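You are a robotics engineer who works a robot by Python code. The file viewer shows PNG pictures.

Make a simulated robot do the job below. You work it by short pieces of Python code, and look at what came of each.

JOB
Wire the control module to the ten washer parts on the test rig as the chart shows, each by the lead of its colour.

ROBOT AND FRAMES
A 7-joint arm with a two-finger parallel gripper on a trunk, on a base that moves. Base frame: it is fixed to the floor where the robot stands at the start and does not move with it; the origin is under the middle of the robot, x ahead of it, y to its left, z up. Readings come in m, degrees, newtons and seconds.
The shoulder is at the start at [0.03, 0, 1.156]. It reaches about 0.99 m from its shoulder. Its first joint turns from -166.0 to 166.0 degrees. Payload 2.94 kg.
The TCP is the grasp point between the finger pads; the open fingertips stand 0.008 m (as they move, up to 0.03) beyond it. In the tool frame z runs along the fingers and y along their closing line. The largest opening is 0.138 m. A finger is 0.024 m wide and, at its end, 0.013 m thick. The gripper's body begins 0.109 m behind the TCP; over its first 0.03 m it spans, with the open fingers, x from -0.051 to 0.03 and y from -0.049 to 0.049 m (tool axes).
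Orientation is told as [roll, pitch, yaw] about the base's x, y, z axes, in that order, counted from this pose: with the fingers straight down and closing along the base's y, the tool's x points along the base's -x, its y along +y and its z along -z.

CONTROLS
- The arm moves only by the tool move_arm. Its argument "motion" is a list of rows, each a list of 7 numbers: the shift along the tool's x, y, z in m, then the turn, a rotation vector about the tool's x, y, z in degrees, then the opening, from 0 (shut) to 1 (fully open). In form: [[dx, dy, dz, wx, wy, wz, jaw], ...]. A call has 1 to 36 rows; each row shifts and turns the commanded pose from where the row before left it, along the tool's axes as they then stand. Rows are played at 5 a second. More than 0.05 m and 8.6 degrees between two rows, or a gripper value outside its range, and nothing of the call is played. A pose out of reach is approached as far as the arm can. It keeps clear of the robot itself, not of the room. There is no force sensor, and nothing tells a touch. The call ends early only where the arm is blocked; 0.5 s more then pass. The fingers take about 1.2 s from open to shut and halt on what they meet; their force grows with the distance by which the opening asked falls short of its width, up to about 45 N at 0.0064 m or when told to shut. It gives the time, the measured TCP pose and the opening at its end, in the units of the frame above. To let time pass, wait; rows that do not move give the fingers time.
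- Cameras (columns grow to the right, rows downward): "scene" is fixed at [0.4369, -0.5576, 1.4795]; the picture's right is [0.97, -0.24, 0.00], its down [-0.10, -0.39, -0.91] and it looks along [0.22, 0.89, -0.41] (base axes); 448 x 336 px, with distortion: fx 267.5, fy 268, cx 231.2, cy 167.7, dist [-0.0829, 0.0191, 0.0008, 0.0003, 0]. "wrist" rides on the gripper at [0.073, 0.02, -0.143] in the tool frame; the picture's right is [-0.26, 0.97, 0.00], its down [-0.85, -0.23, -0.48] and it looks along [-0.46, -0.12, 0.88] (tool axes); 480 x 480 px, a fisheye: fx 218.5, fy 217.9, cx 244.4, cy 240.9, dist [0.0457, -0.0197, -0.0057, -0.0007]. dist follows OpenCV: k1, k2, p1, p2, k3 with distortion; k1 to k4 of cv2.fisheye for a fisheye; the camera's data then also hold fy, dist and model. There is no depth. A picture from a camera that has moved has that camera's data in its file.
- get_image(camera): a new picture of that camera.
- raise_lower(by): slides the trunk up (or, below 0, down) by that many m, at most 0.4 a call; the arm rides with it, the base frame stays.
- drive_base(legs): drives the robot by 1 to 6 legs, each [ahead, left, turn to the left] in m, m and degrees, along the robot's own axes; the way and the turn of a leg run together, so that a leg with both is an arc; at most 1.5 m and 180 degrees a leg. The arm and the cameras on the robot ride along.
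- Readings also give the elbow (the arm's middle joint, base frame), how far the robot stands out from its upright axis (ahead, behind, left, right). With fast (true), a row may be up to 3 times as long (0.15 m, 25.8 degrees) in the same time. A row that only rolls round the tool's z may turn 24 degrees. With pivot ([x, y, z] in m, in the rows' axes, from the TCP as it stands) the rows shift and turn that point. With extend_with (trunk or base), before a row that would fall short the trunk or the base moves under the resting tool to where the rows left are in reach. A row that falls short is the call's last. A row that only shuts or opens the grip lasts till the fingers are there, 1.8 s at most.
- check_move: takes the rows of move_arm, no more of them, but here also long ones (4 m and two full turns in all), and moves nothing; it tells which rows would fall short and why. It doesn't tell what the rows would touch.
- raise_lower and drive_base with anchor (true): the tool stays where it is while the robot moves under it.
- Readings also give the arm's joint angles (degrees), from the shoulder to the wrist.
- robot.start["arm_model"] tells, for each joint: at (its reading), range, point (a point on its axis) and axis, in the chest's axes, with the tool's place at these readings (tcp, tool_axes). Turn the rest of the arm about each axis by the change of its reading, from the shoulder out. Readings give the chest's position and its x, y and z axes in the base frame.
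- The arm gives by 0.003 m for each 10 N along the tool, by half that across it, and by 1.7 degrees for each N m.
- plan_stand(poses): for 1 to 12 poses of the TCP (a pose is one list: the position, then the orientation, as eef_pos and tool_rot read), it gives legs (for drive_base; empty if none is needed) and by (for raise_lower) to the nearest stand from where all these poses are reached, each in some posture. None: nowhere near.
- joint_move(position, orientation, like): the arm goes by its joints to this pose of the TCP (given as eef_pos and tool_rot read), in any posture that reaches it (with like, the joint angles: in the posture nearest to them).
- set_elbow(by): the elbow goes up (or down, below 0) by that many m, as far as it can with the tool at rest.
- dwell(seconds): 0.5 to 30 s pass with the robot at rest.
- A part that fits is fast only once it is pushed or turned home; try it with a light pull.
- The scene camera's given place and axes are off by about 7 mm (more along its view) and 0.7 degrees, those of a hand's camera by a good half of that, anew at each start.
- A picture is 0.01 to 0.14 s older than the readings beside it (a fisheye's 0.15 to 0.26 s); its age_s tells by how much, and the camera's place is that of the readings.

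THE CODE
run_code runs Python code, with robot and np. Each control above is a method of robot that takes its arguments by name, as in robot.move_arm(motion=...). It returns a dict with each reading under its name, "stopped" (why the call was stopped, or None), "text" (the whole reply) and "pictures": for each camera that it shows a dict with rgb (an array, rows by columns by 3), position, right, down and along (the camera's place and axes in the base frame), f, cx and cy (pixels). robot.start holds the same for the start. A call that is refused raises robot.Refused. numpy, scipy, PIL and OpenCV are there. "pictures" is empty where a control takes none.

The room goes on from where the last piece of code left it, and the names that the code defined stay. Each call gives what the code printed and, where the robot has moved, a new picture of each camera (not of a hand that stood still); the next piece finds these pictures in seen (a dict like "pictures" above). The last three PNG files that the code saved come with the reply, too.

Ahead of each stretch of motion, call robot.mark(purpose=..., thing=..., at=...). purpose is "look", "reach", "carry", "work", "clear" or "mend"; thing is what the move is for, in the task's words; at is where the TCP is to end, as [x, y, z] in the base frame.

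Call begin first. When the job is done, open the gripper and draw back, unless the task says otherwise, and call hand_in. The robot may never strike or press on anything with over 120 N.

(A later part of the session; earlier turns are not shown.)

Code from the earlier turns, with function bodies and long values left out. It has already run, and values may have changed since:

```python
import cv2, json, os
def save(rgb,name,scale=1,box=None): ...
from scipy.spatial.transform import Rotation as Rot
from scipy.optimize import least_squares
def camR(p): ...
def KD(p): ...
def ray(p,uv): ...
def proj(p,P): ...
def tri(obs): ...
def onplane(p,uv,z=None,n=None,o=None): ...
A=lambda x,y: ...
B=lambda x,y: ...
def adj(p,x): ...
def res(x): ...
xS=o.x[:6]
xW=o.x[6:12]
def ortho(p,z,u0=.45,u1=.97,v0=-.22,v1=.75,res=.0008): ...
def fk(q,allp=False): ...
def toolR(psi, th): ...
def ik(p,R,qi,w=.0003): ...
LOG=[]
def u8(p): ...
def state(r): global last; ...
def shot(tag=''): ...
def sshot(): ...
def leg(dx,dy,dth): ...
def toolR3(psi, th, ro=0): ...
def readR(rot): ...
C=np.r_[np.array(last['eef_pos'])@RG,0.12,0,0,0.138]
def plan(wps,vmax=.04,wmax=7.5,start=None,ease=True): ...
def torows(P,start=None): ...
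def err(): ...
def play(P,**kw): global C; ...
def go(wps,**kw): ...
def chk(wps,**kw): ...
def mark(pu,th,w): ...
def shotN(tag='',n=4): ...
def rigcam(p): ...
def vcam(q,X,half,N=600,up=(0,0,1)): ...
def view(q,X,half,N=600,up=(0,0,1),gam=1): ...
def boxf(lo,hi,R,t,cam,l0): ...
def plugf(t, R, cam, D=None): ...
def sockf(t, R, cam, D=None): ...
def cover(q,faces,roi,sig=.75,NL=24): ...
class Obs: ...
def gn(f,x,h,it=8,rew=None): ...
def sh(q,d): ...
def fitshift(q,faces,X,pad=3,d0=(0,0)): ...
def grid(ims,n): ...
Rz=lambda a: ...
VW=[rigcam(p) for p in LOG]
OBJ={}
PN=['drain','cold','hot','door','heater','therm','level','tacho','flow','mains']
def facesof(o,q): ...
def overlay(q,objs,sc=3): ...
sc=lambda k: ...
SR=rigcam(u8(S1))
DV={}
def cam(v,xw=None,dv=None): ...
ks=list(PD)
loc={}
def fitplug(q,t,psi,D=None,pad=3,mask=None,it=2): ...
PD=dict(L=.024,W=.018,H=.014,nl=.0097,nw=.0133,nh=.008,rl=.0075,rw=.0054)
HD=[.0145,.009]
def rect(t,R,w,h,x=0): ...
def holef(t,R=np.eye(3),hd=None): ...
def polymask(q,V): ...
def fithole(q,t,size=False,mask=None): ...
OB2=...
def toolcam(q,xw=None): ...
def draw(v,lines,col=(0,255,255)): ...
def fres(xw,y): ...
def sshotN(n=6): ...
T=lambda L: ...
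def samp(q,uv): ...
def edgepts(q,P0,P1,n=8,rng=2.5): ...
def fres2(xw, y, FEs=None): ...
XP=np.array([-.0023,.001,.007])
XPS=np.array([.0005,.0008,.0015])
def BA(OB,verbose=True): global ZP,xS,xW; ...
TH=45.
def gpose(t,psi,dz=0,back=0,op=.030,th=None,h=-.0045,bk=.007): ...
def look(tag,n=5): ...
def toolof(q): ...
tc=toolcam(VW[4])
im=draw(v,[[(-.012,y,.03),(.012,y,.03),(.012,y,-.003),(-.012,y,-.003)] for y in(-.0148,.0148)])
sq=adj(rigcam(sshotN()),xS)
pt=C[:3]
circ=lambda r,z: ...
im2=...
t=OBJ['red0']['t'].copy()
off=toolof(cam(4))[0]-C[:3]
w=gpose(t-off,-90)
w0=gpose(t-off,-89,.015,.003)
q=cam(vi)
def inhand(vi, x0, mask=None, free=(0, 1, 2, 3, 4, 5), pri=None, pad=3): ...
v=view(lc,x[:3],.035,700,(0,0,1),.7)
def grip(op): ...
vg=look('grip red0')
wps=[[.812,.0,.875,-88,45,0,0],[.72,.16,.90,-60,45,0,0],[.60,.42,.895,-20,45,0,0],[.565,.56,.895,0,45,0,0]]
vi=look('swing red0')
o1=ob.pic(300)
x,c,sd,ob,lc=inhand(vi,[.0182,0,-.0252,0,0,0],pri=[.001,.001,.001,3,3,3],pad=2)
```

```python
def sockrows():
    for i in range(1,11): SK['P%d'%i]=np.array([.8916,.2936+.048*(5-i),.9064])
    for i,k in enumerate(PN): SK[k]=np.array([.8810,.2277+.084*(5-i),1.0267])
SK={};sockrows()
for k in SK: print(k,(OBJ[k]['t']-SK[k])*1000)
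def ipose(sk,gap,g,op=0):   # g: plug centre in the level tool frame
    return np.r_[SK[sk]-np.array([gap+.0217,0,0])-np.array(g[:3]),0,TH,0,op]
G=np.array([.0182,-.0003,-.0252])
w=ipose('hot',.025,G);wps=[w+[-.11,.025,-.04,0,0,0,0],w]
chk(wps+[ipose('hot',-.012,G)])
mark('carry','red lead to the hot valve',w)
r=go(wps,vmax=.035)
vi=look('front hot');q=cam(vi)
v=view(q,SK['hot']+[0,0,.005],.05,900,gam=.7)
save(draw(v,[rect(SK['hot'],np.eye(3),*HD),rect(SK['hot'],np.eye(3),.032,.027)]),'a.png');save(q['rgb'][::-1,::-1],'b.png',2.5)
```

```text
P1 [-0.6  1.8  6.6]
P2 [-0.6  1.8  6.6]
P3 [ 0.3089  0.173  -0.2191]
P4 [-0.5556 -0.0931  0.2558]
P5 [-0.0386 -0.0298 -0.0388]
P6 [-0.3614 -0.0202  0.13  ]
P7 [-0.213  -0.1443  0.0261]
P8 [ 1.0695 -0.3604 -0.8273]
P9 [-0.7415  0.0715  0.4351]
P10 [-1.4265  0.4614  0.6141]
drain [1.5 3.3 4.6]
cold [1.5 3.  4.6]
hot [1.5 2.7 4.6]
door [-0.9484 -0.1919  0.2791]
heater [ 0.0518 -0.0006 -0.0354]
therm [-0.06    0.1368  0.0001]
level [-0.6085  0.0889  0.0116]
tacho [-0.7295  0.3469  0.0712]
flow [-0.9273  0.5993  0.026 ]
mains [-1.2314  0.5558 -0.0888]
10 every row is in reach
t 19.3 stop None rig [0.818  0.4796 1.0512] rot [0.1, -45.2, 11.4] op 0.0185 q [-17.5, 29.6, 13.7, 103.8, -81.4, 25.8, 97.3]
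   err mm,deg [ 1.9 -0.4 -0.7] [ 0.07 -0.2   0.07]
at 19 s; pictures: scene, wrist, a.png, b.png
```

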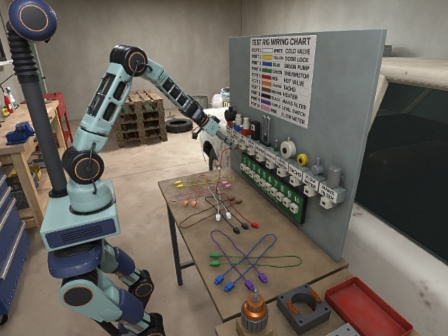

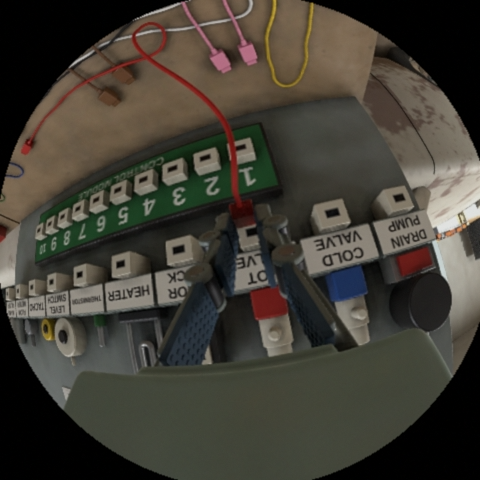

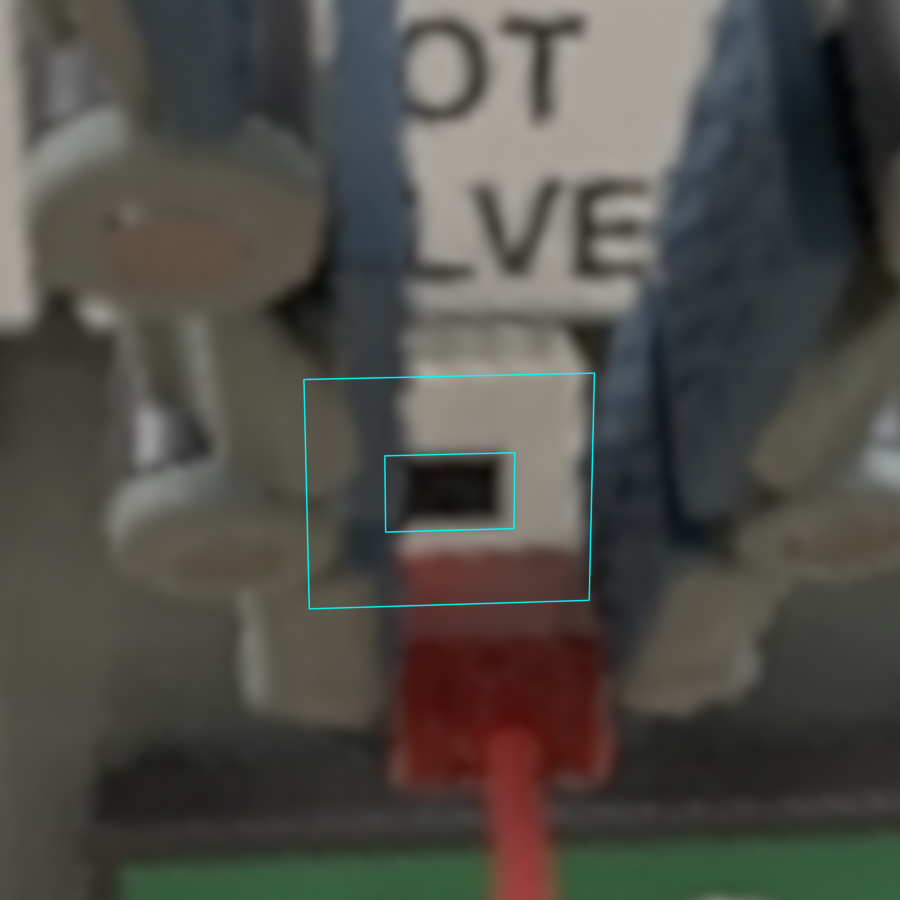

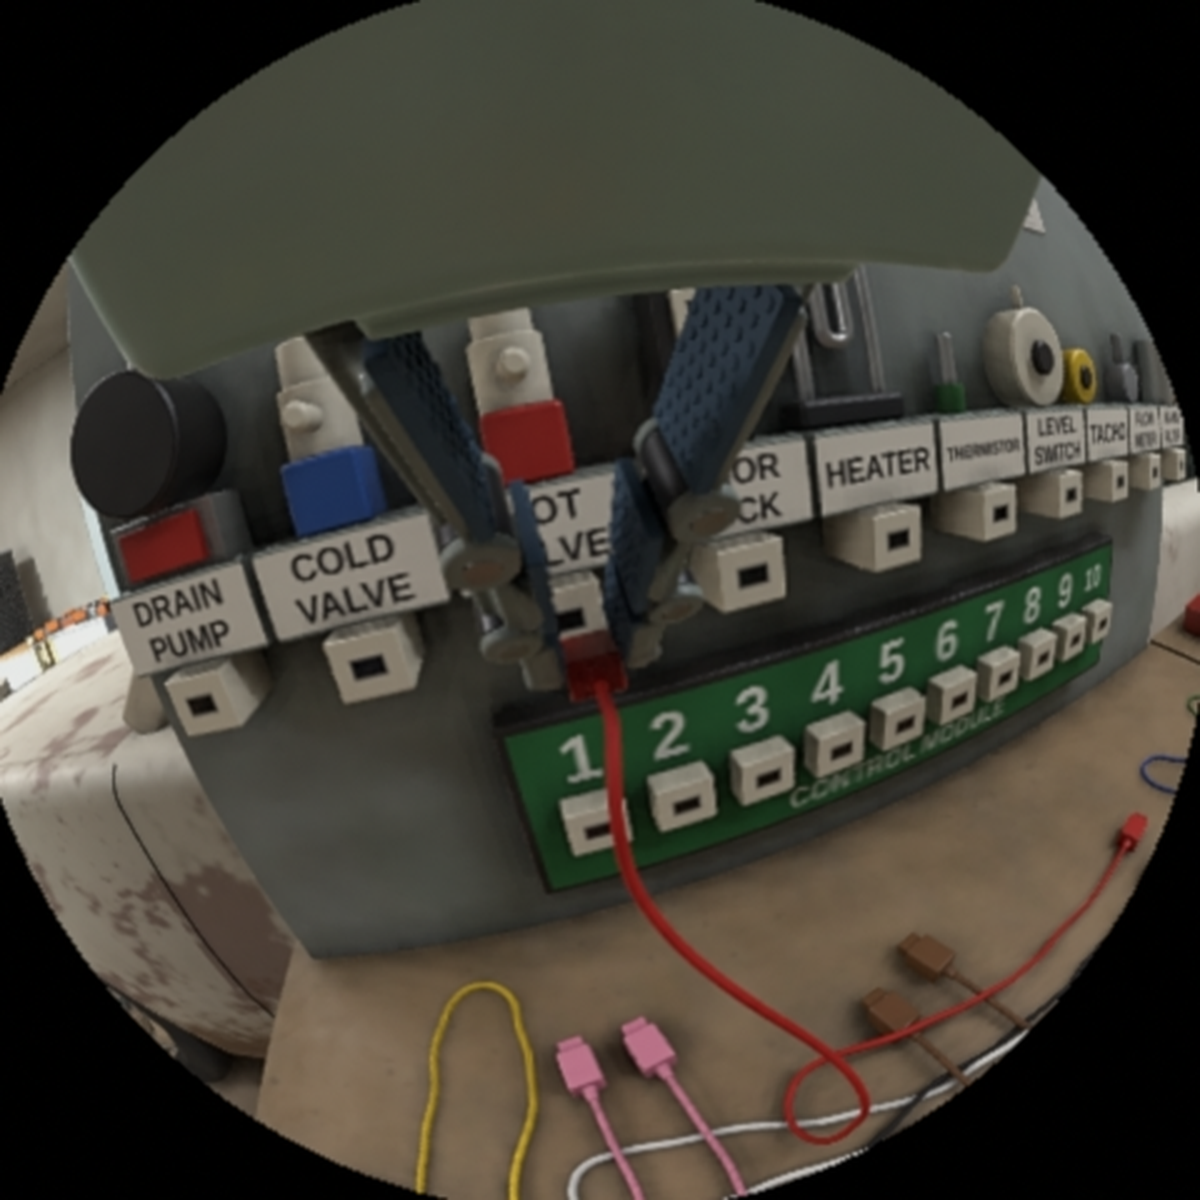

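```python
def holeobs(q,names=None,cmax=60,verbose=False,minpx=4.5):
    out=[]
    for n in names or SK:
        d=SK[n]-q['position'];L=np.linalg.norm(d)
        if d@q['along']/L<.45 or .0145*218/L*d[0]/L<minpx: continue
        try:
            X,_,c,ob=fithole(q,SK[n]);Y=ob.fit.mean(1);con=Y.max()-Y.min()
        except Exception as e: continue
        ok=c<cmax*(con/100)**2 and con>45 and np.linalg.norm(X-SK[n])<.005
        if verbose: print(n,((X-SK[n])*1000).round(1),round(c,1),round(con),ok)
        if ok: out.append((n,proj(q,X)))
    return out
for v in (7,8):
    print(v,LOG[v]['tag'])
    for n,uv in holeobs(cam(v),verbose=True): OB2.append((v,n,uv,.2))
BA(OB2)
for k in SK: print(k,(OBJ[k]['t']-SK[k])*1000)
```

```text
7 swing red0
P1 [ 0.   1.4 -0. ] 141.8 103 False
P2 [ 0.  -6.   0.1] 379.0 33 False
P3 [0.  0.4 2.4] 48.2 12 False
P4 [ 0.  18.4  7.9] 506.2 40 False
P5 [ 0.   1.6 -0.5] 25.7 103 True
drain [ 0.  -4.8  4.3] 16.7 5 False
cold [0.  1.1 0. ] 43.1 115 True
hot [ 0.   1.2 -0.1] 43.8 112 True
door [ 0.  -1.2 -0.9] 731.6 67 False
heater [ 0.  -1.8 -5.1] 108.1 20 False
8 front hot
P1 [0.  0.1 0.8] 766.1 77 False
P2 [0.  1.6 0.9] 42.8 105 True
P3 [0.  1.7 1.1] 40.7 107 True
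P4 [0.  2.1 1.2] 30.6 101 True
P5 [0.  2.4 1.2] 41.7 96 True
P6 [0.  2.7 1.3] 52.3 97 True
drain [0.  1.6 0.4] 26.4 107 True
cold [0.  1.3 0.4] 41.5 107 True
hot [0.  2.7 0.5] 599.5 55 False
door [0.  1.5 0.4] 39.4 109 True
heater [0.  2.  0.4] 47.2 112 True
therm [0.  2.6 0.4] 60.1 116 True
xW [-0.0029  0.0059 -0.0013 -0.0021  0.0012  0.0054] sd [0.0012 0.0015 0.0015 0.0005 0.0007 0.0008] 
xS [-0.0096 -0.0082  0.0036 -0.0032  0.006  -0.0012] ZP 0.8090203135556543 0.0010904698378085317 cost 44.77162462938696
0 22 rms 0.16 [-0.0003  0.0013  0.0015  0.0004  0.0002  0.0002] []
1 33 rms 0.11 [-0.0016 -0.0008  0.0009  0.      0.0003 -0.0003] []
2 33 rms 0.1 [ 0.0008  0.0002  0.0006  0.0006  0.0002 -0.0001] []
3 20 rms 0.12 [ 0.0012  0.0019 -0.006  -0.0007 -0.0003 -0.0001] []
4 9 rms 0.09 [-0.0005 -0.0003  0.0003  0.0004 -0.0002  0.0003] []
7 3 rms 0.02 [-0.0004 -0.0004  0.     -0.      0.0001 -0.0001] []
8 10 rms 0.02 [ 0.0003 -0.0009 -0.     -0.0002  0.     -0.0003] []
S 17 rms 0.33 None [('pink0', array([-1.1, -0.1]))]
P1 [-0.6  1.8  6.6]
P2 [-3.5     1.9489  3.2259]
P3 [ 0.3851  0.8077 -0.0674]
P4 [ 0.463   0.7018 -0.0849]
P5 [ 0.6175  0.5679 -0.2123]
P6 [ 0.613   0.4245 -0.1862]
P7 [ 0.0954  0.3246 -0.0033]
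P8 [ 1.343   0.0836 -0.819 ]
P9 [-0.4944  0.4861  0.4556]
P10 [-1.1999  0.8404  0.6377]
drain [0.6026 2.374  0.035 ]
cold [-0.725   1.0958  0.4275]
hot [1.7573 0.616  0.7067]
door [0.0596 0.731  0.1631]
heater [0.2793 0.5918 0.0896]
therm [0.2307 0.642  0.1018]
level [-0.3701  0.5067  0.1394]
tacho [-0.4947  0.6994  0.1895]
flow [-0.7085  0.8982  0.1461]
mains [-1.0205  0.8072  0.0346]
at 19 s; pictures: none, as the robot has not moved
```

```python
RP=np.array([.8918,.2942,.9064,.048,.8811,.2284,1.0268,.084,0.])
def rowpts(x):
    o={}
    for i in range(1,11): d=x[3]*(5-i);o['P%d'%i]=np.array([x[0]+x[8]*(x[1]+d-.27),x[1]+d,x[2]])
    for i,k in enumerate(PN): d=x[7]*(5-i);o[k]=np.array([x[4]+x[8]*(x[5]+d-.27),x[5]+d,x[6]])
    return o
def BA2(OB):
    global xW,xS,ZP,RP
    pn=sorted({o[1] for o in OB if o[1] not in SK});names=pn+list(SK);vs=sorted({o[0] for o in OB if o[0]!='S'});ni={n:i for i,n in enumerate(names)}
    G={v:(np.array([ni[o[1]] for o in OB if o[0]==v]),np.array([o[2] for o in OB if o[0]==v]),np.array([o[3] for o in OB if o[0]==v])) for v in {o[0] for o in OB}}
    X0=np.array([OBJ[n]['t'] for n in pn]);nv=len(vs)
    def f(x,out=False):
        Xp=x[22+6*nv:].reshape(-1,3);X=np.vstack([Xp,list(rowpts(x[13:22]).values())]);r=[];o={}
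        for v,(i,uv,sg) in G.items():
            q=adj(SR,x[6:12]) if v=='S' else adj(VW[v],x[:6]+x[22+6*vs.index(v):28+6*vs.index(v)])
            e=(proj(q,X[i])-uv);o[v]=e;r.append((e/sg[:,None]).ravel())
        if out: return o
        dv=x[22:22+6*nv].reshape(-1,6)
        return np.r_[np.concatenate(r),x[:3]/.005,(x[3:6]-XP)/XPS,x[6:9]/.008,x[9:12]/.006,(dv[:,:3]/.002).ravel(),(dv[:,3:]/.0007).ravel(),(Xp[:,2]-x[12])/.0002,((Xp-X0)/.05).ravel()]
    o=least_squares(f,np.r_[xW,xS,ZP,RP,np.concatenate([DV.get(v,np.zeros(6)) for v in vs]),X0.ravel()],loss='soft_l1',f_scale=2,x_scale=.001);x=o.x
    xW=x[:6];xS=x[6:12];ZP=x[12];RP=x[13:22];SK.update(rowpts(RP))
    for i,v in enumerate(vs): DV[v]=x[22+6*i:28+6*i]
    for n,X in zip(pn,x[22+6*nv:].reshape(-1,3)): OBJ[n]['t']=X.copy()
    sd=np.sqrt(np.diag(np.linalg.inv(o.jac.T@o.jac)))
    print('xW',xW,'sd',sd[:6],'\nZP',ZP,sd[12],'cost',o.cost,'\nRP',RP*1000,sd[13:22]*1000);e=f(x,True)
    for v in e: print(v,len(e[v]),'rms',np.sqrt((e[v]**2).mean()).round(2),DV.get(v),[(names[i],d.round(1)) for i,d in zip(G[v][0],e[v]) if np.abs(d).max()>.5])
BA2(OB2)
def levelcam(vi):
    tc=toolcam(VW[vi]);Q=toolR(0,TH);lc=dict(tc)
    for k in('position','right','down','along'): lc[k]=Q@tc[k]
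    return lc
def gR(x): return Rot.from_euler('xyz',x[3:6],degrees=True).as_matrix()
ims=[]
for v in (6,7,8):
    lc=levelcam(v);vv=view(lc,G,.02,600,gam=.55);x=np.r_[G,0,0,0]
    ims.append(draw(vv,[f[0] for f in plugf(x[:3],gR(x),lc['position']) if f[1]<13]))
save(np.hstack(ims),'a.png')
print(toolof(cam(8))[0]-C[:3],Rot.from_matrix(toolof(cam(8))[1]@toolR3(*C[3:6]).T).as_rotvec(degrees=True))
```

```text
xW [-0.0028  0.0055 -0.0023 -0.002   0.0012  0.0053] sd [0.0011 0.0014 0.0012 0.0005 0.0007 0.0008] 
ZP 0.8091232635972688 0.0010277813371234676 cost 52.87003800243321 
RP [ 890.7762  294.4765  906.8051   48.008   880.1261  228.7582 1026.9377   83.9512   -0.2196] [0.7502 0.8657 0.9524 0.0747 0.6997 0.8433 0.9053 0.1173 1.7449]
0 22 rms 0.17 [-0.0007  0.0016  0.0015  0.0004  0.0002  0.0002] [('pink0', array([-0.1,  0.6]))]
1 33 rms 0.12 [-0.0015 -0.0004  0.0006  0.0002  0.0002 -0.0002] []
2 33 rms 0.1 [ 0.0009  0.0009  0.0007  0.0005  0.0001 -0.0002] []
3 20 rms 0.13 [ 0.0017  0.0033 -0.0054 -0.001  -0.0001 -0.0002] []
4 9 rms 0.14 [-0.001  -0.0005  0.0001  0.0006 -0.0004  0.0004] []
7 3 rms 0.04 [-0.0006 -0.0011 -0.0004 -0.0002  0.0001 -0.0001] []
8 10 rms 0.04 [ 0.0008 -0.0028  0.0005 -0.0001 -0.     -0.0002] []
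S 17 rms 0.34 None [('green0', array([0.6, 0.1])), ('green1', array([0.6, 0.1])), ('pink0', array([-1.1, -0.1])), ('pink1', array([-0.1,  0.6])), ('brown0', array([ 0.2, -0.5]))]
[ 0.0013 -0.0008 -0.0011] [-0.0118 -0.2281 -0.0903]
at 19 s; pictures: a.png
```

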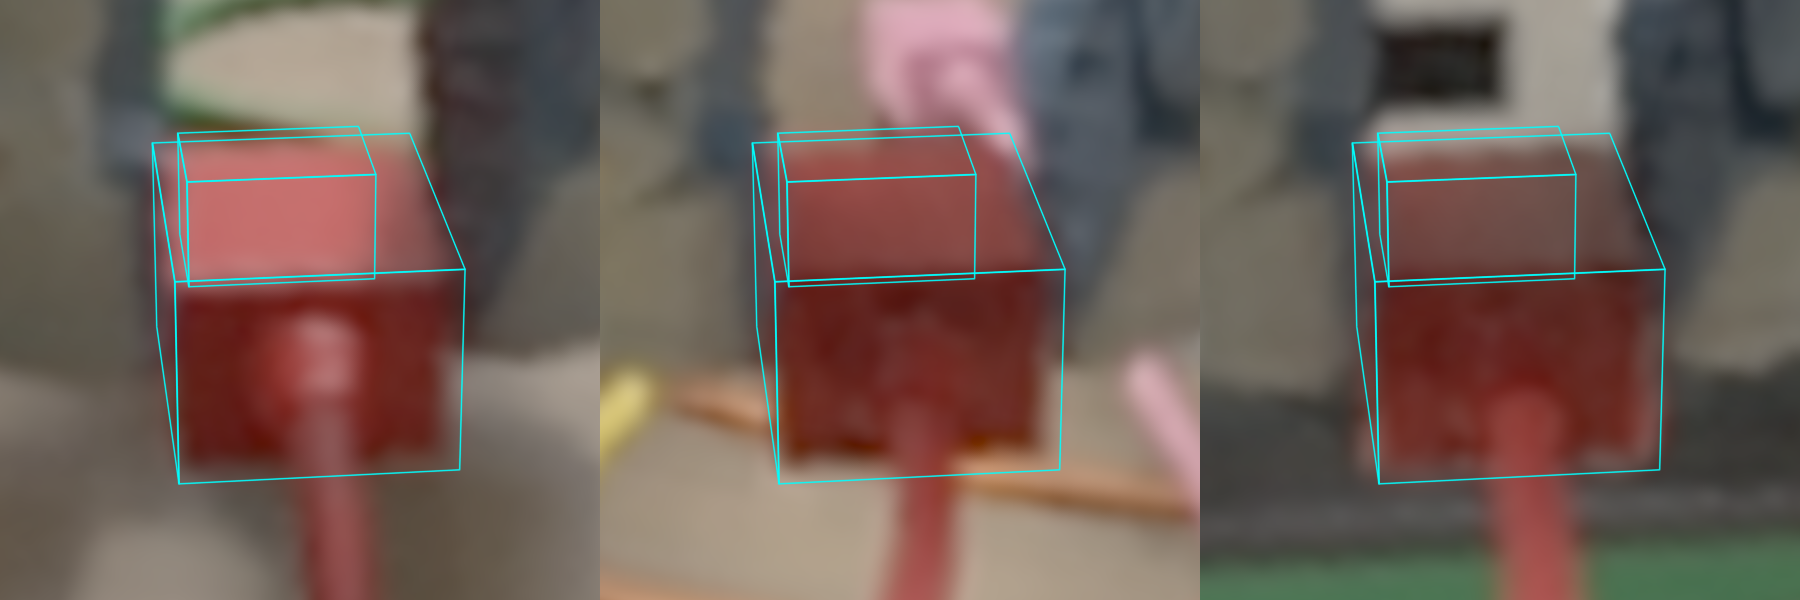

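```python
GAM=1.;SIG=.75
def _res(s,q,faces,rew=False,sig=None):
    c=cover(q,faces,s.roi,sig or SIG)[s.m];X=np.c_[c[:,1:],c[:,:1]*s.B]
    Yn=np.maximum(s.Y,1)/255;YL=Yn**GAM;wl=s.w/(GAM*np.maximum(Yn.mean(1),.12)**(GAM-1));Xw=X*wl[:,None]
    mu=np.zeros((X.shape[1],3));mu[:c.shape[1]-1]=(c[:,1:].sum(1)@YL)/c[:,1:].sum()
    co=np.linalg.solve(Xw.T@Xw+.02*np.eye(X.shape[1]),Xw.T@(YL*wl[:,None])+.02*mu);s.co=co;s.fit=255*np.maximum(X@co,1e-5)**(1/GAM);r=s.Y-s.fit
    if rew:
        e=np.linalg.norm(r,axis=1);sc=max(2.5*np.median(e),6);s.w=1/np.sqrt(1+(e/sc)**2)
    return (r*s.w[:,None]).ravel()
Obs.res=_res
for GAM in(1.,1.6,2.2):
  for SIG in(.4,.55,.7):
    rr=[fithole(cam(v),SK[n],True) for v,n in((8,'cold'),(8,'door'),(8,'P2'),(3,'P5'),(4,'P10'),(2,'heater'),(2,'P5'))]
    print(GAM,SIG,np.round([a[2] for a in rr],1),[tuple((a[1]*1000).round(1).tolist()) for a in rr])
GAM=1.;SIG=.75
```

```text
1.0 0.4 [77.  82.7 74.8 59.7 95.9 88.3 62.2] [(14.2, 8.1), (14.3, 8.3), (14.5, 8.0), (14.4, 8.3), (14.2, 8.4), (13.6, 7.7), (14.1, 8.4)]
1.0 0.55 [28.7 31.  26.4 18.  44.8 36.2 26.6] [(14.2, 8.2), (14.3, 8.2), (14.4, 7.8), (14.5, 8.4), (14.2, 8.4), (13.7, 7.6), (14.1, 8.2)]
1.0 0.7 [11.4  9.4  8.2  6.3 23.6 15.5 10.5] [(14.3, 8.2), (14.3, 8.2), (14.4, 7.8), (14.5, 8.4), (14.3, 8.5), (13.8, 7.6), (14.1, 7.8)]
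1.6 0.4 [70.3 75.1 66.5 54.1 88.  77.1 60.3] [(14.4, 8.4), (14.4, 8.5), (14.6, 8.3), (14.6, 8.6), (14.4, 8.6), (14.1, 8.1), (14.2, 8.6)]
1.6 0.55 [20.6 20.8 17.3 12.3 36.1 25.  22.7] [(14.7, 8.6), (14.6, 8.5), (14.8, 8.4), (14.9, 8.7), (14.6, 8.7), (14.3, 8.3), (14.6, 8.7)]
1.6 0.7 [ 7.4  4.9  4.4  4.  17.5  8.1  9.8] [(14.8, 8.7), (14.8, 8.8), (14.9, 8.5), (15.0, 8.8), (14.7, 8.8), (14.6, 8.5), (14.8, 8.8)]
2.2 0.4 [60.2 63.  57.6 44.8 80.  69.4 56.2] [(14.7, 8.6), (14.8, 8.6), (14.7, 8.5), (14.8, 8.8), (14.6, 8.7), (14.5, 8.4), (14.6, 8.9)]
2.2 0.55 [12.1 12.8  9.3  7.8 27.5 15.5 18. ] [(15.0, 8.9), (15.0, 8.9), (15.2, 8.9), (15.1, 9.0), (14.8, 8.9), (15.0, 9.0), (15.0, 9.3)]
2.2 0.7 [ 6.   4.6  5.7  4.1 13.9  6.7  9.6] [(15.3, 9.2), (15.4, 9.3), (15.6, 9.4), (15.6, 9.4), (15.2, 9.0), (15.5, 9.5), (15.5, 9.6)]
at 19 s; pictures: none, as the robot has not moved
```

```python
GAM=2.0;SIG=.68;HD=[.0151,.0091]
sel=[(2,'orange0'),(2,'orange1'),(2,'white0'),(2,'yellow1'),(3,'black0'),(3,'black1'),(3,'white1'),(3,'green0'),(4,'red0'),(4,'red1'),(5,'red0'),(7,'yellow0'),(7,'yellow1'),(7,'orange0'),(8,'pink0'),(8,'pink1'),(8,'brown1')]
for rep in range(3):
    obs=[]
    for v,n in sel:
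        x=loc.get((v,n),np.r_[OBJ[n]['t'][:2],OBJ[n]['psi']]) if rep else np.r_[OBJ[n]['t'][:2],OBJ[n]['psi']];x,c,sd,ob=fitplug(cam(v),np.r_[x[:2],ZP],x[2],pad=2);loc[(v,n)]=x;obs.append(ob)
    cs=[cam(v) for v,n in sel]
    f=lambda d:np.concatenate([ob.res(q,plugf(np.r_[loc[k][:2],ZP],Rz(loc[k][2]),q['position'],dict(zip(ks,d)))) for ob,k,q in zip(obs,sel,cs)])
    d,c,sd=gn(f,[PD[k] for k in ks],[.0003]*8);PD=dict(zip(ks,d));print(d*1000,c,sd*1000)
for k in sel: print(k,((loc[k][:2]-OBJ[k[1]]['t'][:2])*1000).round(1),loc[k][2].round(1))
save(grid([o.pic(200) for o in obs],4),'a.png')
```

```text
[23.716  17.4887 13.7425  9.3543 13.0238  7.6857  8.175   5.1412] 40.35524879880417 [0.0392 0.0275 0.0315 0.0418 0.0544 0.0511 0.0705 0.0467]
[23.6016 17.3754 13.6082  9.2405 12.9302  7.5455  8.5367  5.0795] 35.085568558107454 [0.0387 0.0257 0.0296 0.0367 0.0491 0.0483 0.067  0.0442]
[23.6016 17.3754 13.6082  9.2405 12.9302  7.5455  8.5367  5.0795] 34.5459808677014 [0.0387 0.0251 0.0298 0.036  0.0496 0.0486 0.0666 0.0428]
(2, 'orange0') [0.  0.1] -120.4
(2, 'orange1') [-0.1 -0. ] -123.0
(2, 'white0') [-0.1 -0.2] -116.2
(2, 'yellow1') [0.  0.5] 173.1
(3, 'black0') [ 0.2 -0.6] -85.0
(3, 'black1') [ 0.3 -0.7] -85.4
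(3, 'white1') [ 0.  -0.2] -102.9
(3, 'green0') [ 0.4 -0.1] -208.6
(4, 'red0') [-0.3 -0.2] -96.3
(4, 'red1') [ 0.1 -0.3] -94.4
(5, 'red0') [1.3 3.6] -93.3
(7, 'yellow0') [-0.7  0.4] 175.5
(7, 'yellow1') [-0.3  1.1] 170.9
(7, 'orange0') [0.3 1.1] -122.7
(8, 'pink0') [1.5 0.5] 8.0
(8, 'pink1') [0.8 0.1] 13.5
(8, 'brown1') [-0.4  0.2] 16.2
at 19 s; pictures: a.png
```

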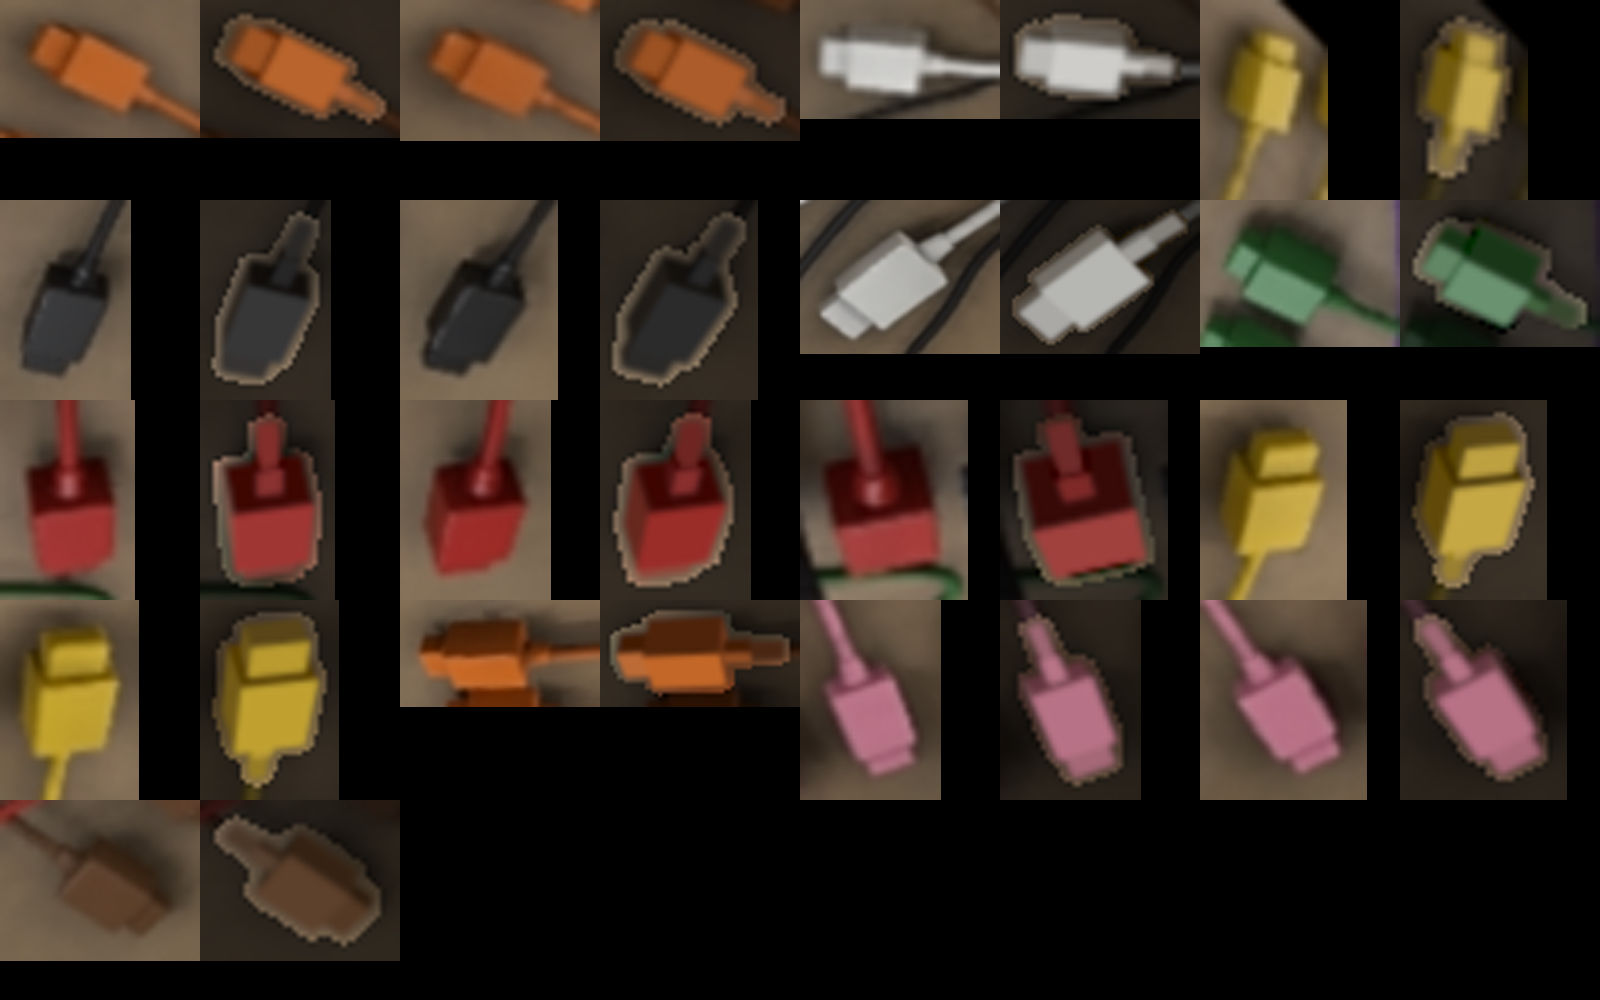

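```python
from scipy.special import erf
PD=dict(L=.0236,W=.0174,H=.0136,nl=.0093,nw=.013,nh=.0076,rl=.008,rw=.0052)
def stepfit(q,a,d,half=1.2,rng=2.6,srch=1.6):
    # subpixel step edge near pixel point a, running along d; returns point, contrast/residual
    I=q.get('f32',q['rgb']).astype(np.float32);nn=np.array([-d[1],d[0]]);ai=np.round(a).astype(int);R_=int(rng+srch+half)+1
    xs,ys=np.meshgrid(np.arange(ai[0]-R_,ai[0]+R_+1),np.arange(ai[1]-R_,ai[1]+R_+1));P=np.c_[xs.ravel(),ys.ravel()];t=(P-a)@d;o=(P-a)@nn;Y=I[P[:,1],P[:,0]]
    c0=0
    for k in range(2):
        m=(np.abs(t)<=half)&(np.abs(o-c0)<=rng);Ym=Y[m];YL=(np.maximum(Ym,1)/255)**GAM;wl=1/np.maximum(Ym.mean(1)/255,.12)**(GAM-1);best=(1e18,0,0)
        for c in np.arange(-srch,srch+.01,.04):
            e=.5+.5*erf((o[m]-c)/(np.sqrt(SIG**2+.085)*1.4142));X=np.c_[e,1-e];Xw=X*wl[:,None];co=np.linalg.solve(Xw.T@Xw+1e-9*np.eye(2),Xw.T@(YL*wl[:,None]))
            r=np.sqrt(np.mean((255*np.maximum(X@co,1e-5)**(1/GAM)-Ym)**2))
            if r<best[0]: best=(r,c,np.linalg.norm(np.diff(255*np.maximum(co,1e-5)**(1/GAM),axis=0)))
        c0=best[1]
    return a+nn*c0,best[2]/(best[0]+1.),abs(c0)>srch-.05
def plugedges():
    L,W,H=PD['L']/2,PD['W']/2,PD['H']/2
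    return {'botL':((-L,W-.0015,-H),(-L,W-.004,-H),2),'botR':((-L,-W+.0015,-H),(-L,-W+.004,-H),2),'rearR':((-L,-W,-H+.002),(-L,-W,H-.002),4),'rearTop':((-L,W-.003,H),(-L,-W+.002,H),5),
     'topR':((-L+.004,-W,H),(L-.004,-W,H),3),'front':((L,-W+.0018,H),(L,-W+.003,H),1),'nose':((L+PD['nl'],.003,PD['nh']/2),(L+PD['nl'],-.004,PD['nh']/2),3),'botLs':((-L+.002,W,-H),(-L+.008,W,-H),2)}
def held(vi,x0,pri=(.001,.001,.001,1.5,2,2),skip=(),show=True):
    lc=levelcam(vi);x=np.array(x0,float);x0=x.copy();E={k:v for k,v in plugedges().items() if k not in skip}
    for it in range(3):
        M=[]
        for k,(a,b,n) in E.items():
            a=np.array(a);b=np.array(b);uv=proj(lc,np.array([a,b])@gR(x).T+x[:3]);d=uv[1]-uv[0];d/=np.linalg.norm(d)
            for t in(np.linspace(0,1,n) if n>1 else [.5]):
                pt,snr,bad=stepfit(lc,uv[0]+t*(uv[1]-uv[0]),d,srch=2.2 if it==0 else 1.3)
                if not bad and snr>3: M.append((k,a,b,pt,np.hypot(.13,2./snr)))
        def f(x):
            r=[]
            for k,a,b,pt,sg in M:
                uv=proj(lc,np.array([a,b])@gR(x).T+x[:3]);d=uv[1]-uv[0];d/=np.linalg.norm(d);r.append((pt-uv[0])@[-d[1],d[0]]/sg)
            return np.r_[r,(x-x0)/pri]
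        o=least_squares(f,x,x_scale=pri,loss='soft_l1');x=o.x
    cov=np.linalg.inv(o.jac.T@o.jac);tip=x[:3]+gR(x)@[PD['L']/2+PD['nl'],0,0]
    if show:
        print('held',(x[:3]*1000).round(2),x[3:].round(1),'sd',(np.sqrt(np.diag(cov))*[1e3,1e3,1e3,1,1,1]).round(2),'tip',(tip*1000).round(2))
        dd={}
        for m,r in zip(M,o.fun): dd.setdefault(m[0],[]).append(round(float(r*m[4]),1))
        print('    ',dd)
    vv=view(lc,x[:3]+[0,0,.003],.02,600,gam=.7);im=draw(vv,[f[0] for f in plugf(x[:3],gR(x),lc['position']) if f[1]<7 or f[1]==12])
    for m in M: cv2.circle(im,tuple(np.round(proj(vv,lc['position']+ray(lc,m[3]))).astype(int).tolist()),3,(255,255,0),-1)
    return x,tip,im
ims=[held(5,[.0197,0,-.0252,0,0,-5],pri=(.001,.001,.0007,.1,.1,3))[2]]
for v in(6,7,8): ims.append(held(v,[.0197,0,-.0252,0,0,0])[2])
save(grid(ims,2),'a.png')
```

```text
held [ 16.61   0.02 -23.8 ] [ 0.  -1.8 -3.8] sd [1.02 0.23 0.46 0.11 0.35 0.87] tip [ 37.65  -1.39 -23.15]
     {'botL': [-0.1, -0.1], 'botR': [0.2, -0.1], 'rearR': [-0.1, 0.3, 0.1, 0.1], 'rearTop': [-0.0, 0.2, 0.1, 0.1, 0.5], 'topR': [-0.0, 0.1, 0.2], 'front': [0.5], 'nose': [-1.0, -0.2, -0.0], 'botLs': [-0.2, -0.6]}
held [ 19.59   0.   -25.35] [-1.  -1.8 -0.2] sd [0.73 0.2  0.34 0.88 0.4  1.33] tip [ 40.68  -0.06 -24.69]
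     {'botL': [0.0, 0.0], 'botR': [0.4, 0.2], 'rearR': [0.3, 0.4, -0.1, -0.6], 'rearTop': [-0.1, 0.0, -0.1, 0.0, 0.5], 'topR': [-0.3, -0.2, 0.7], 'front': [-0.5], 'nose': [-0.8, 0.0], 'botLs': [0.2, -0.2]}
held [ 19.32   0.06 -25.54] [-0.9  1.9  0.4] sd [0.7  0.17 0.32 0.77 0.3  1.02] tip [ 40.4    0.22 -26.25]
     {'botL': [0.1, 0.2], 'botR': [-0.0, 0.3], 'rearR': [-0.1, 0.1, -0.2, 0.6], 'rearTop': [-0.3, -0.2, 0.0, 0.0, -0.0], 'topR': [-0.4, 0.1, -0.1], 'nose': [0.0, -0.1], 'botLs': [0.1, 0.1]}
held [ 17.19   0.58 -23.62] [-0.1 -0.9  0.9] sd [1.51 0.22 0.63 0.91 0.3  1.34] tip [ 38.28   0.92 -23.27]
     {'botL': [0.4, 0.4], 'botR': [0.1, -0.1], 'rearR': [0.9, 0.2, -0.2, 1.2], 'rearTop': [-0.1, -0.2, 0.0, 0.0, -0.0], 'topR': [-0.5, -0.0], 'nose': [-0.1, 0.0, -0.1], 'botLs': [-0.9, -0.0]}
at 19 s; pictures: a.png
```

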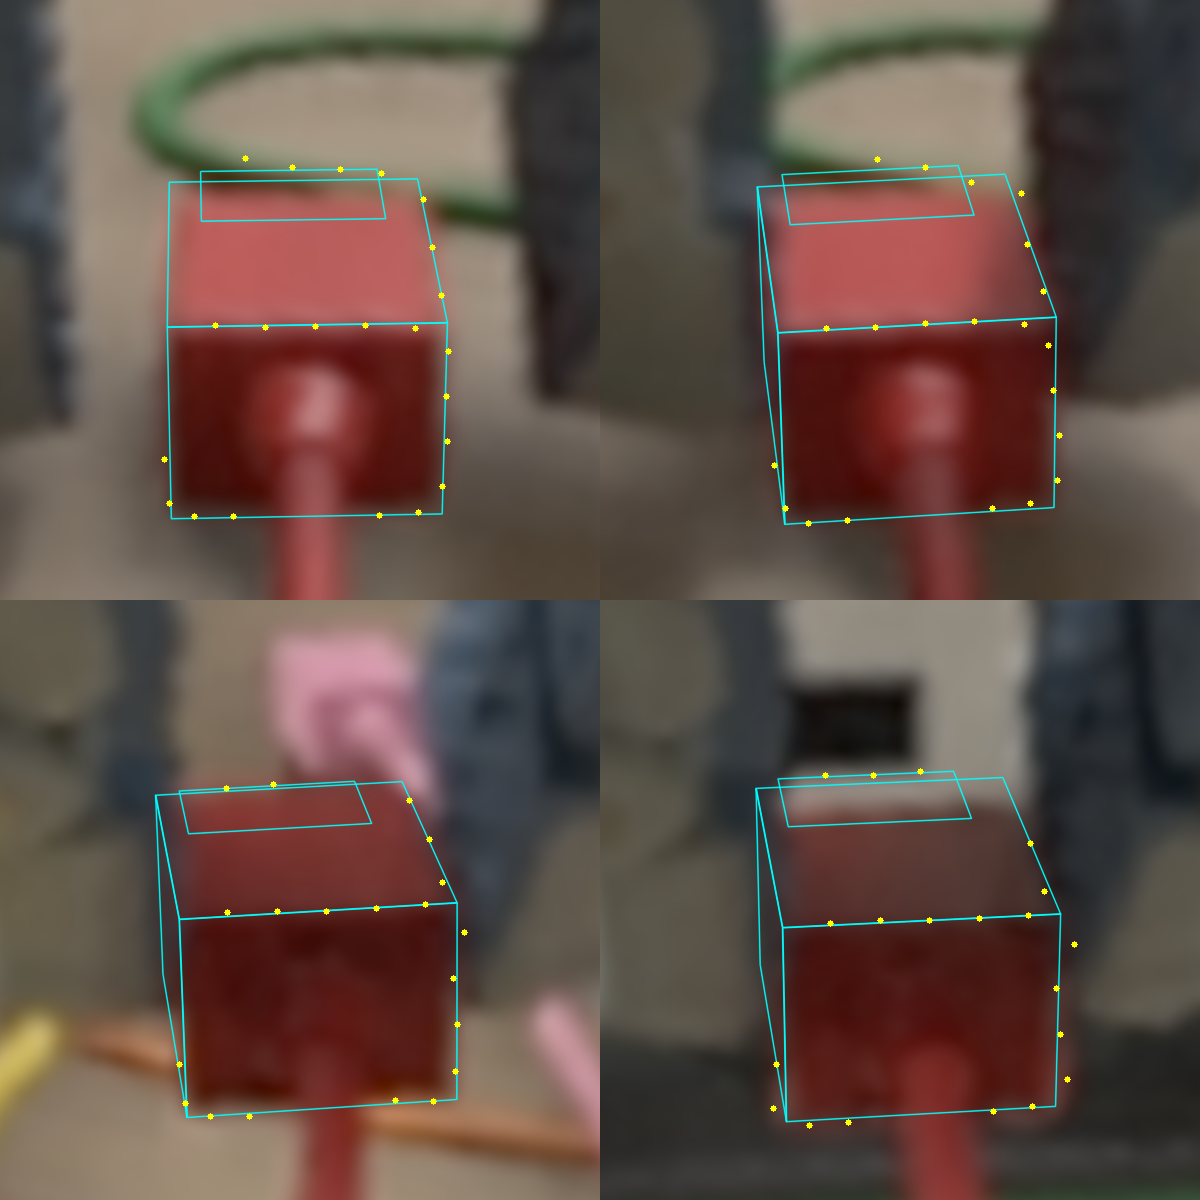

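```python
def pnp(vi,verbose=True,extra=()):
    DV.pop(vi,None)
    for it in range(2):
        H=holeobs(cam(vi),cmax=45)
        X=np.array([SK[n] for n,_ in H]);U=np.array([u for _,u in H])
        if len(H)==0: print('no holes');return 0
        o=least_squares(lambda d:np.r_[((proj(cam(vi,dv=d),X)-U)/.12).ravel(),d[:3]/.002,d[3:]/.0007],np.zeros(6),x_scale=.001,loss='soft_l1',f_scale=2);DV[vi]=o.x
    p,R=toolof(cam(vi))
    if verbose: print('pnp',[n for n,_ in H],'rms',(np.sqrt(np.mean(o.fun[:-6]**2))*.12).round(2),'off',((p-C[:3])*1000).round(2),Rot.from_matrix(R@toolR3(*C[3:6]).T).as_rotvec(degrees=True).round(2))
    return len(H)
def tipworld(vi,tip):
    p,R=toolof(cam(vi));return p+R@toolR(0,TH).T@np.array(tip)
def aim(vi,sk,tip,gap,dth=0,dpsi=0):
    # command that puts the tip at 'gap' in front of the mouth
    w=C.copy();w[4]+=dth;w[3]+=dpsi
    now=C[:3]+toolR3(*C[3:6])@toolR(0,TH).T@tip;off=tipworld(vi,tip)-now
    w[:3]=SK[sk]-[gap,0,0]-off-toolR3(*w[3:6])@toolR(0,TH).T@tip;return w
pnp(8)
TIP=np.array([.0405,.0001,-.0258]);print((tipworld(8,TIP)-SK['hot'])*1000)
w=aim(8,'hot',TIP,.003,dth=.8);print(w-C)
mark('carry','red lead to the hot valve',w)
r=go([w],vmax=.008)
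vi=look('near hot');pnp(vi);print((tipworld(vi,TIP)-SK['hot'])*1000)
def showins(vi,sk,tip=None,x=None,N=700):
    q=cam(vi);v=view(q,SK[sk]+[-.01,0,0],.03,N,gam=.7);L=[rect(SK[sk],np.eye(3),*HD),rect(SK[sk],np.eye(3),.032,.027)]
    im=draw(v,L)
    if tip is not None: v['rgb']=im;im=draw(v,[rect(tipworld(vi,tip),np.eye(3),PD['nw'],PD['nh']),rect(tipworld(vi,tip)-[PD['nl'],0,0],np.eye(3),PD['W'],PD['H']),rect(tipworld(vi,tip)-[PD['nl']+PD['L'],0,0],np.eye(3),PD['W'],PD['H'])],(255,255,0))
    return im
save(np.hstack([showins(8,'hot',TIP),showins(vi,'hot',TIP)]),'a.png')
```

```text
pnp ['P2', 'P3', 'P4', 'P5', 'P6', 'drain', 'cold', 'door', 'heater', 'therm'] rms 0.02 off [ 1.35 -0.69 -1.12] [-0.02 -0.21 -0.12]
[-22.03    -1.3031  -1.8136]
[0.0187 0.0013 0.0012 0.     0.8    0.     0.    ]
t 20.4 stop None rig [0.8361 0.4823 1.0533] rot [-0.3, -45.6, 11.6] op 0.0185 q [-16.8, 31.5, 14.1, 100.3, -79.4, 26.3, 93.9]
   err mm,deg [1.4 1.  0.2] [-0.21  0.2  -0.01]
pnp ['P2', 'P3', 'P4', 'P5', 'P6', 'drain', 'cold', 'door', 'heater', 'therm'] rms 0.04 off [-1.05 -1.04 -0.02] [-0.18  0.05 -0.18]
[-5.5197 -0.4506  0.9279]
at 20 s; pictures: scene, wrist, a.png
```

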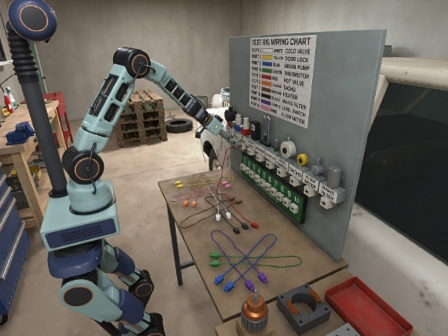

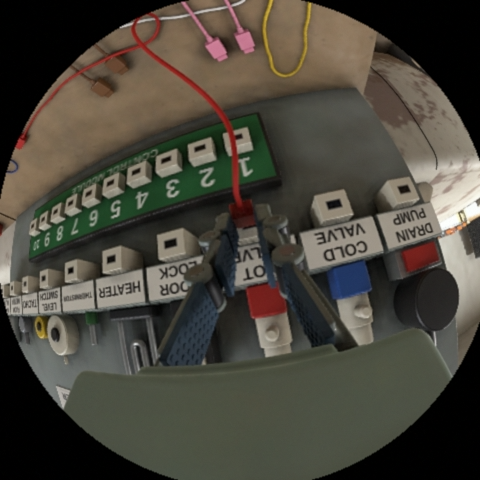

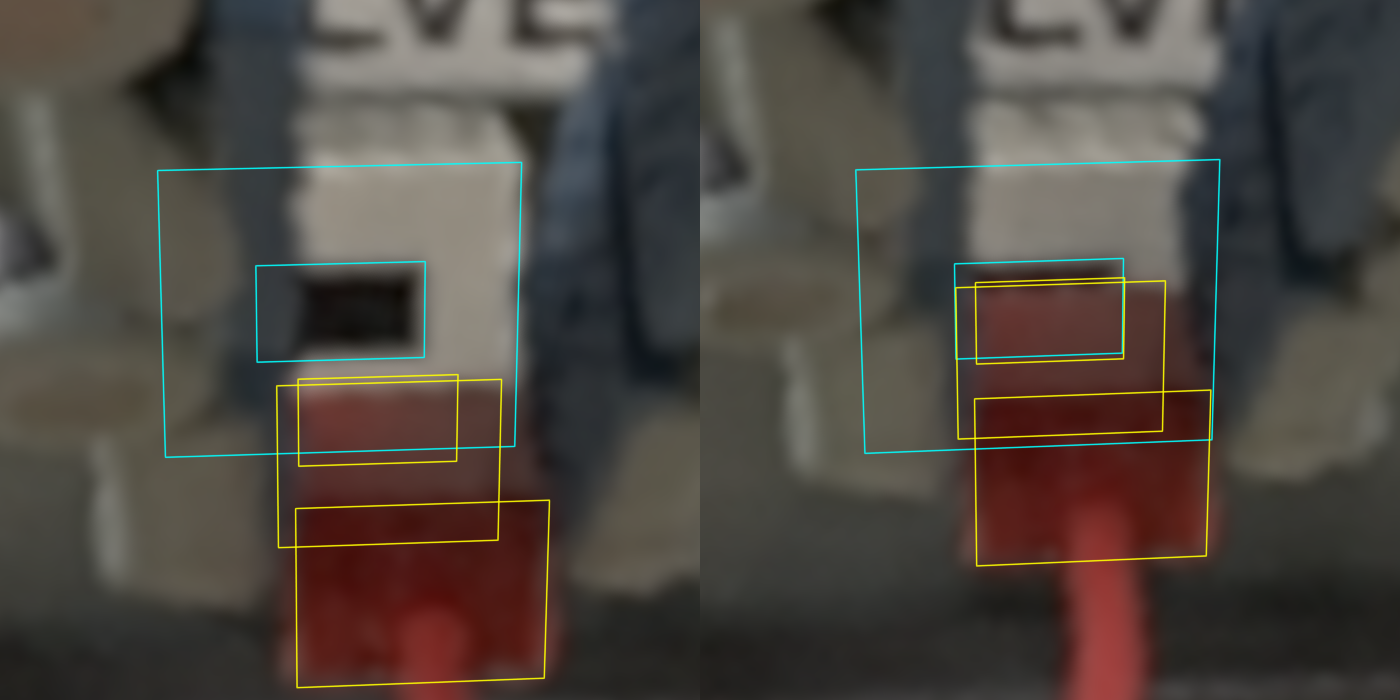

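```python
TIP=np.array([.0405,.0001,-.0262])
w=aim(vi,'hot',TIP,-.003);print(w-C)
mark('work','red plug into the hot valve',w)
r=go([w],vmax=.004);v0=vi
vi=look('in hot');pnp(vi);print((tipworld(vi,TIP)-SK['hot'])*1000)
save(np.hstack([showins(v0,'hot',TIP),showins(vi,'hot',TIP)]),'a.png')
```

```text
[ 0.0085  0.0005 -0.0005  0.      0.      0.      0.    ]
t 21.4 stop None rig [0.8413 0.4812 1.0526] rot [-0.2, -45.3, 11.5] op 0.0185 q [-16.3, 32.5, 14.5, 98.6, -77.9, 26.4, 91.9]
   err mm,deg [-2.  -0.6 -0. ] [-0.14  0.5  -0.04]
pnp ['P2', 'P3', 'P4', 'P5', 'drain', 'cold', 'door', 'heater', 'therm'] rms 0.02 off [-1.81 -0.82  0.17] [-0.17  0.21 -0.21]
[2.1594 0.1988 0.0703]
at 21 s; pictures: scene, wrist, a.png
```

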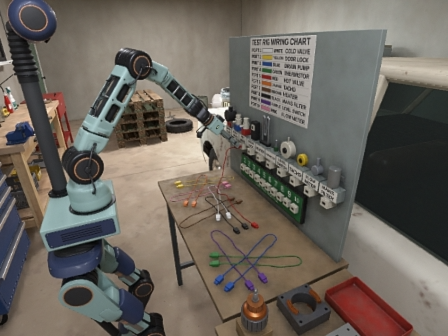

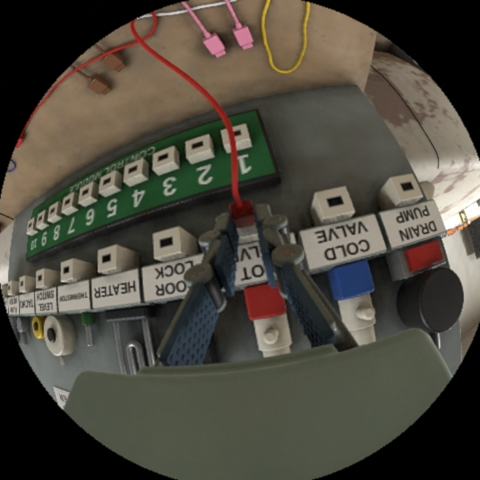

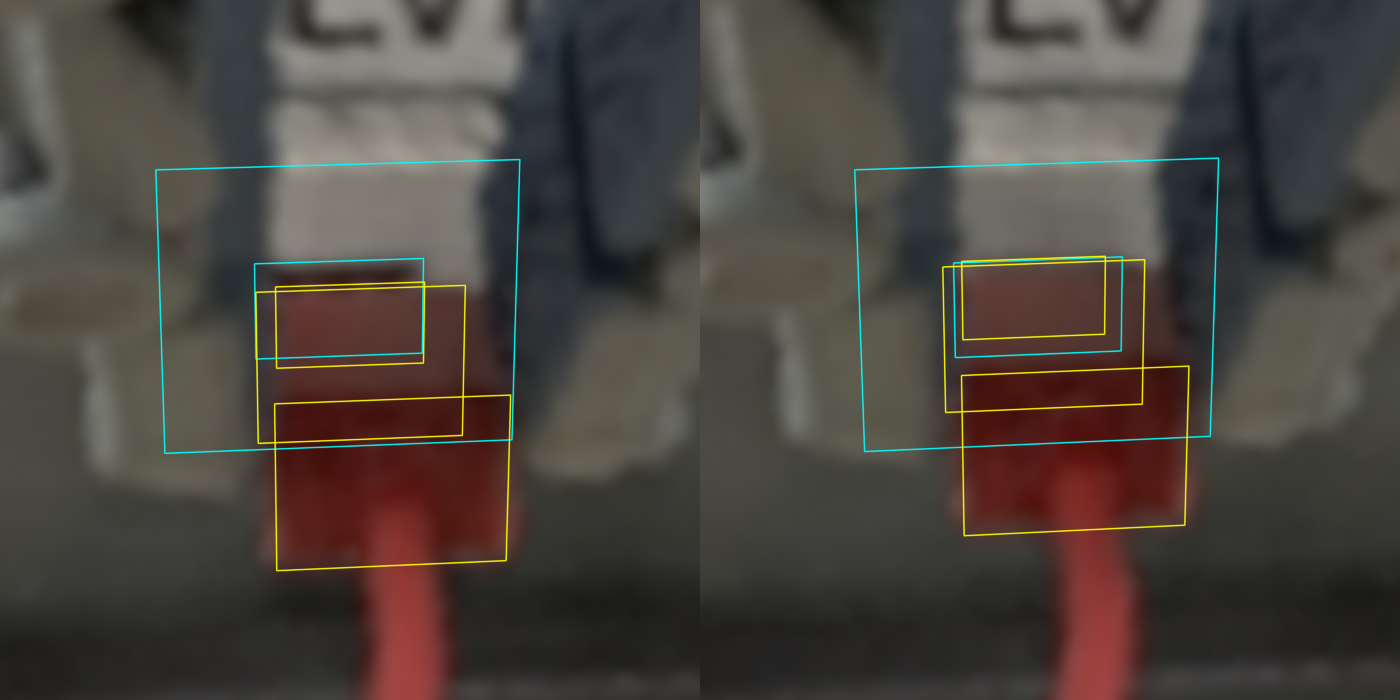

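```python
w=C+[.010,0,0,0,0,0,0]
r=go([w],vmax=.004);v0=vi
vi=look('push hot');pnp(vi);print((tipworld(vi,TIP)-SK['hot'])*1000)
save(np.hstack([showins(v0,'hot',TIP),showins(vi,'hot',TIP)]),'a.png')
```

```text
t 22.5 stop None rig [0.8488 0.4831 1.0536] rot [0.0, -45.2, 11.3] op 0.0185 q [-15.8, 33.4, 14.8, 97.1, -76.7, 26.3, 90.2]
   err mm,deg [-4.5  1.3  1. ] [ 0.   0.6 -0.1]
pnp ['P2', 'P3', 'P4', 'P5', 'drain', 'cold', 'door', 'heater', 'therm'] rms 0.04 off [-5.69 -0.09  0.2 ] [ 0.12  0.35 -0.2 ]
[8.221  1.0708 0.0005]
at 22 s; pictures: scene, wrist, a.png
```

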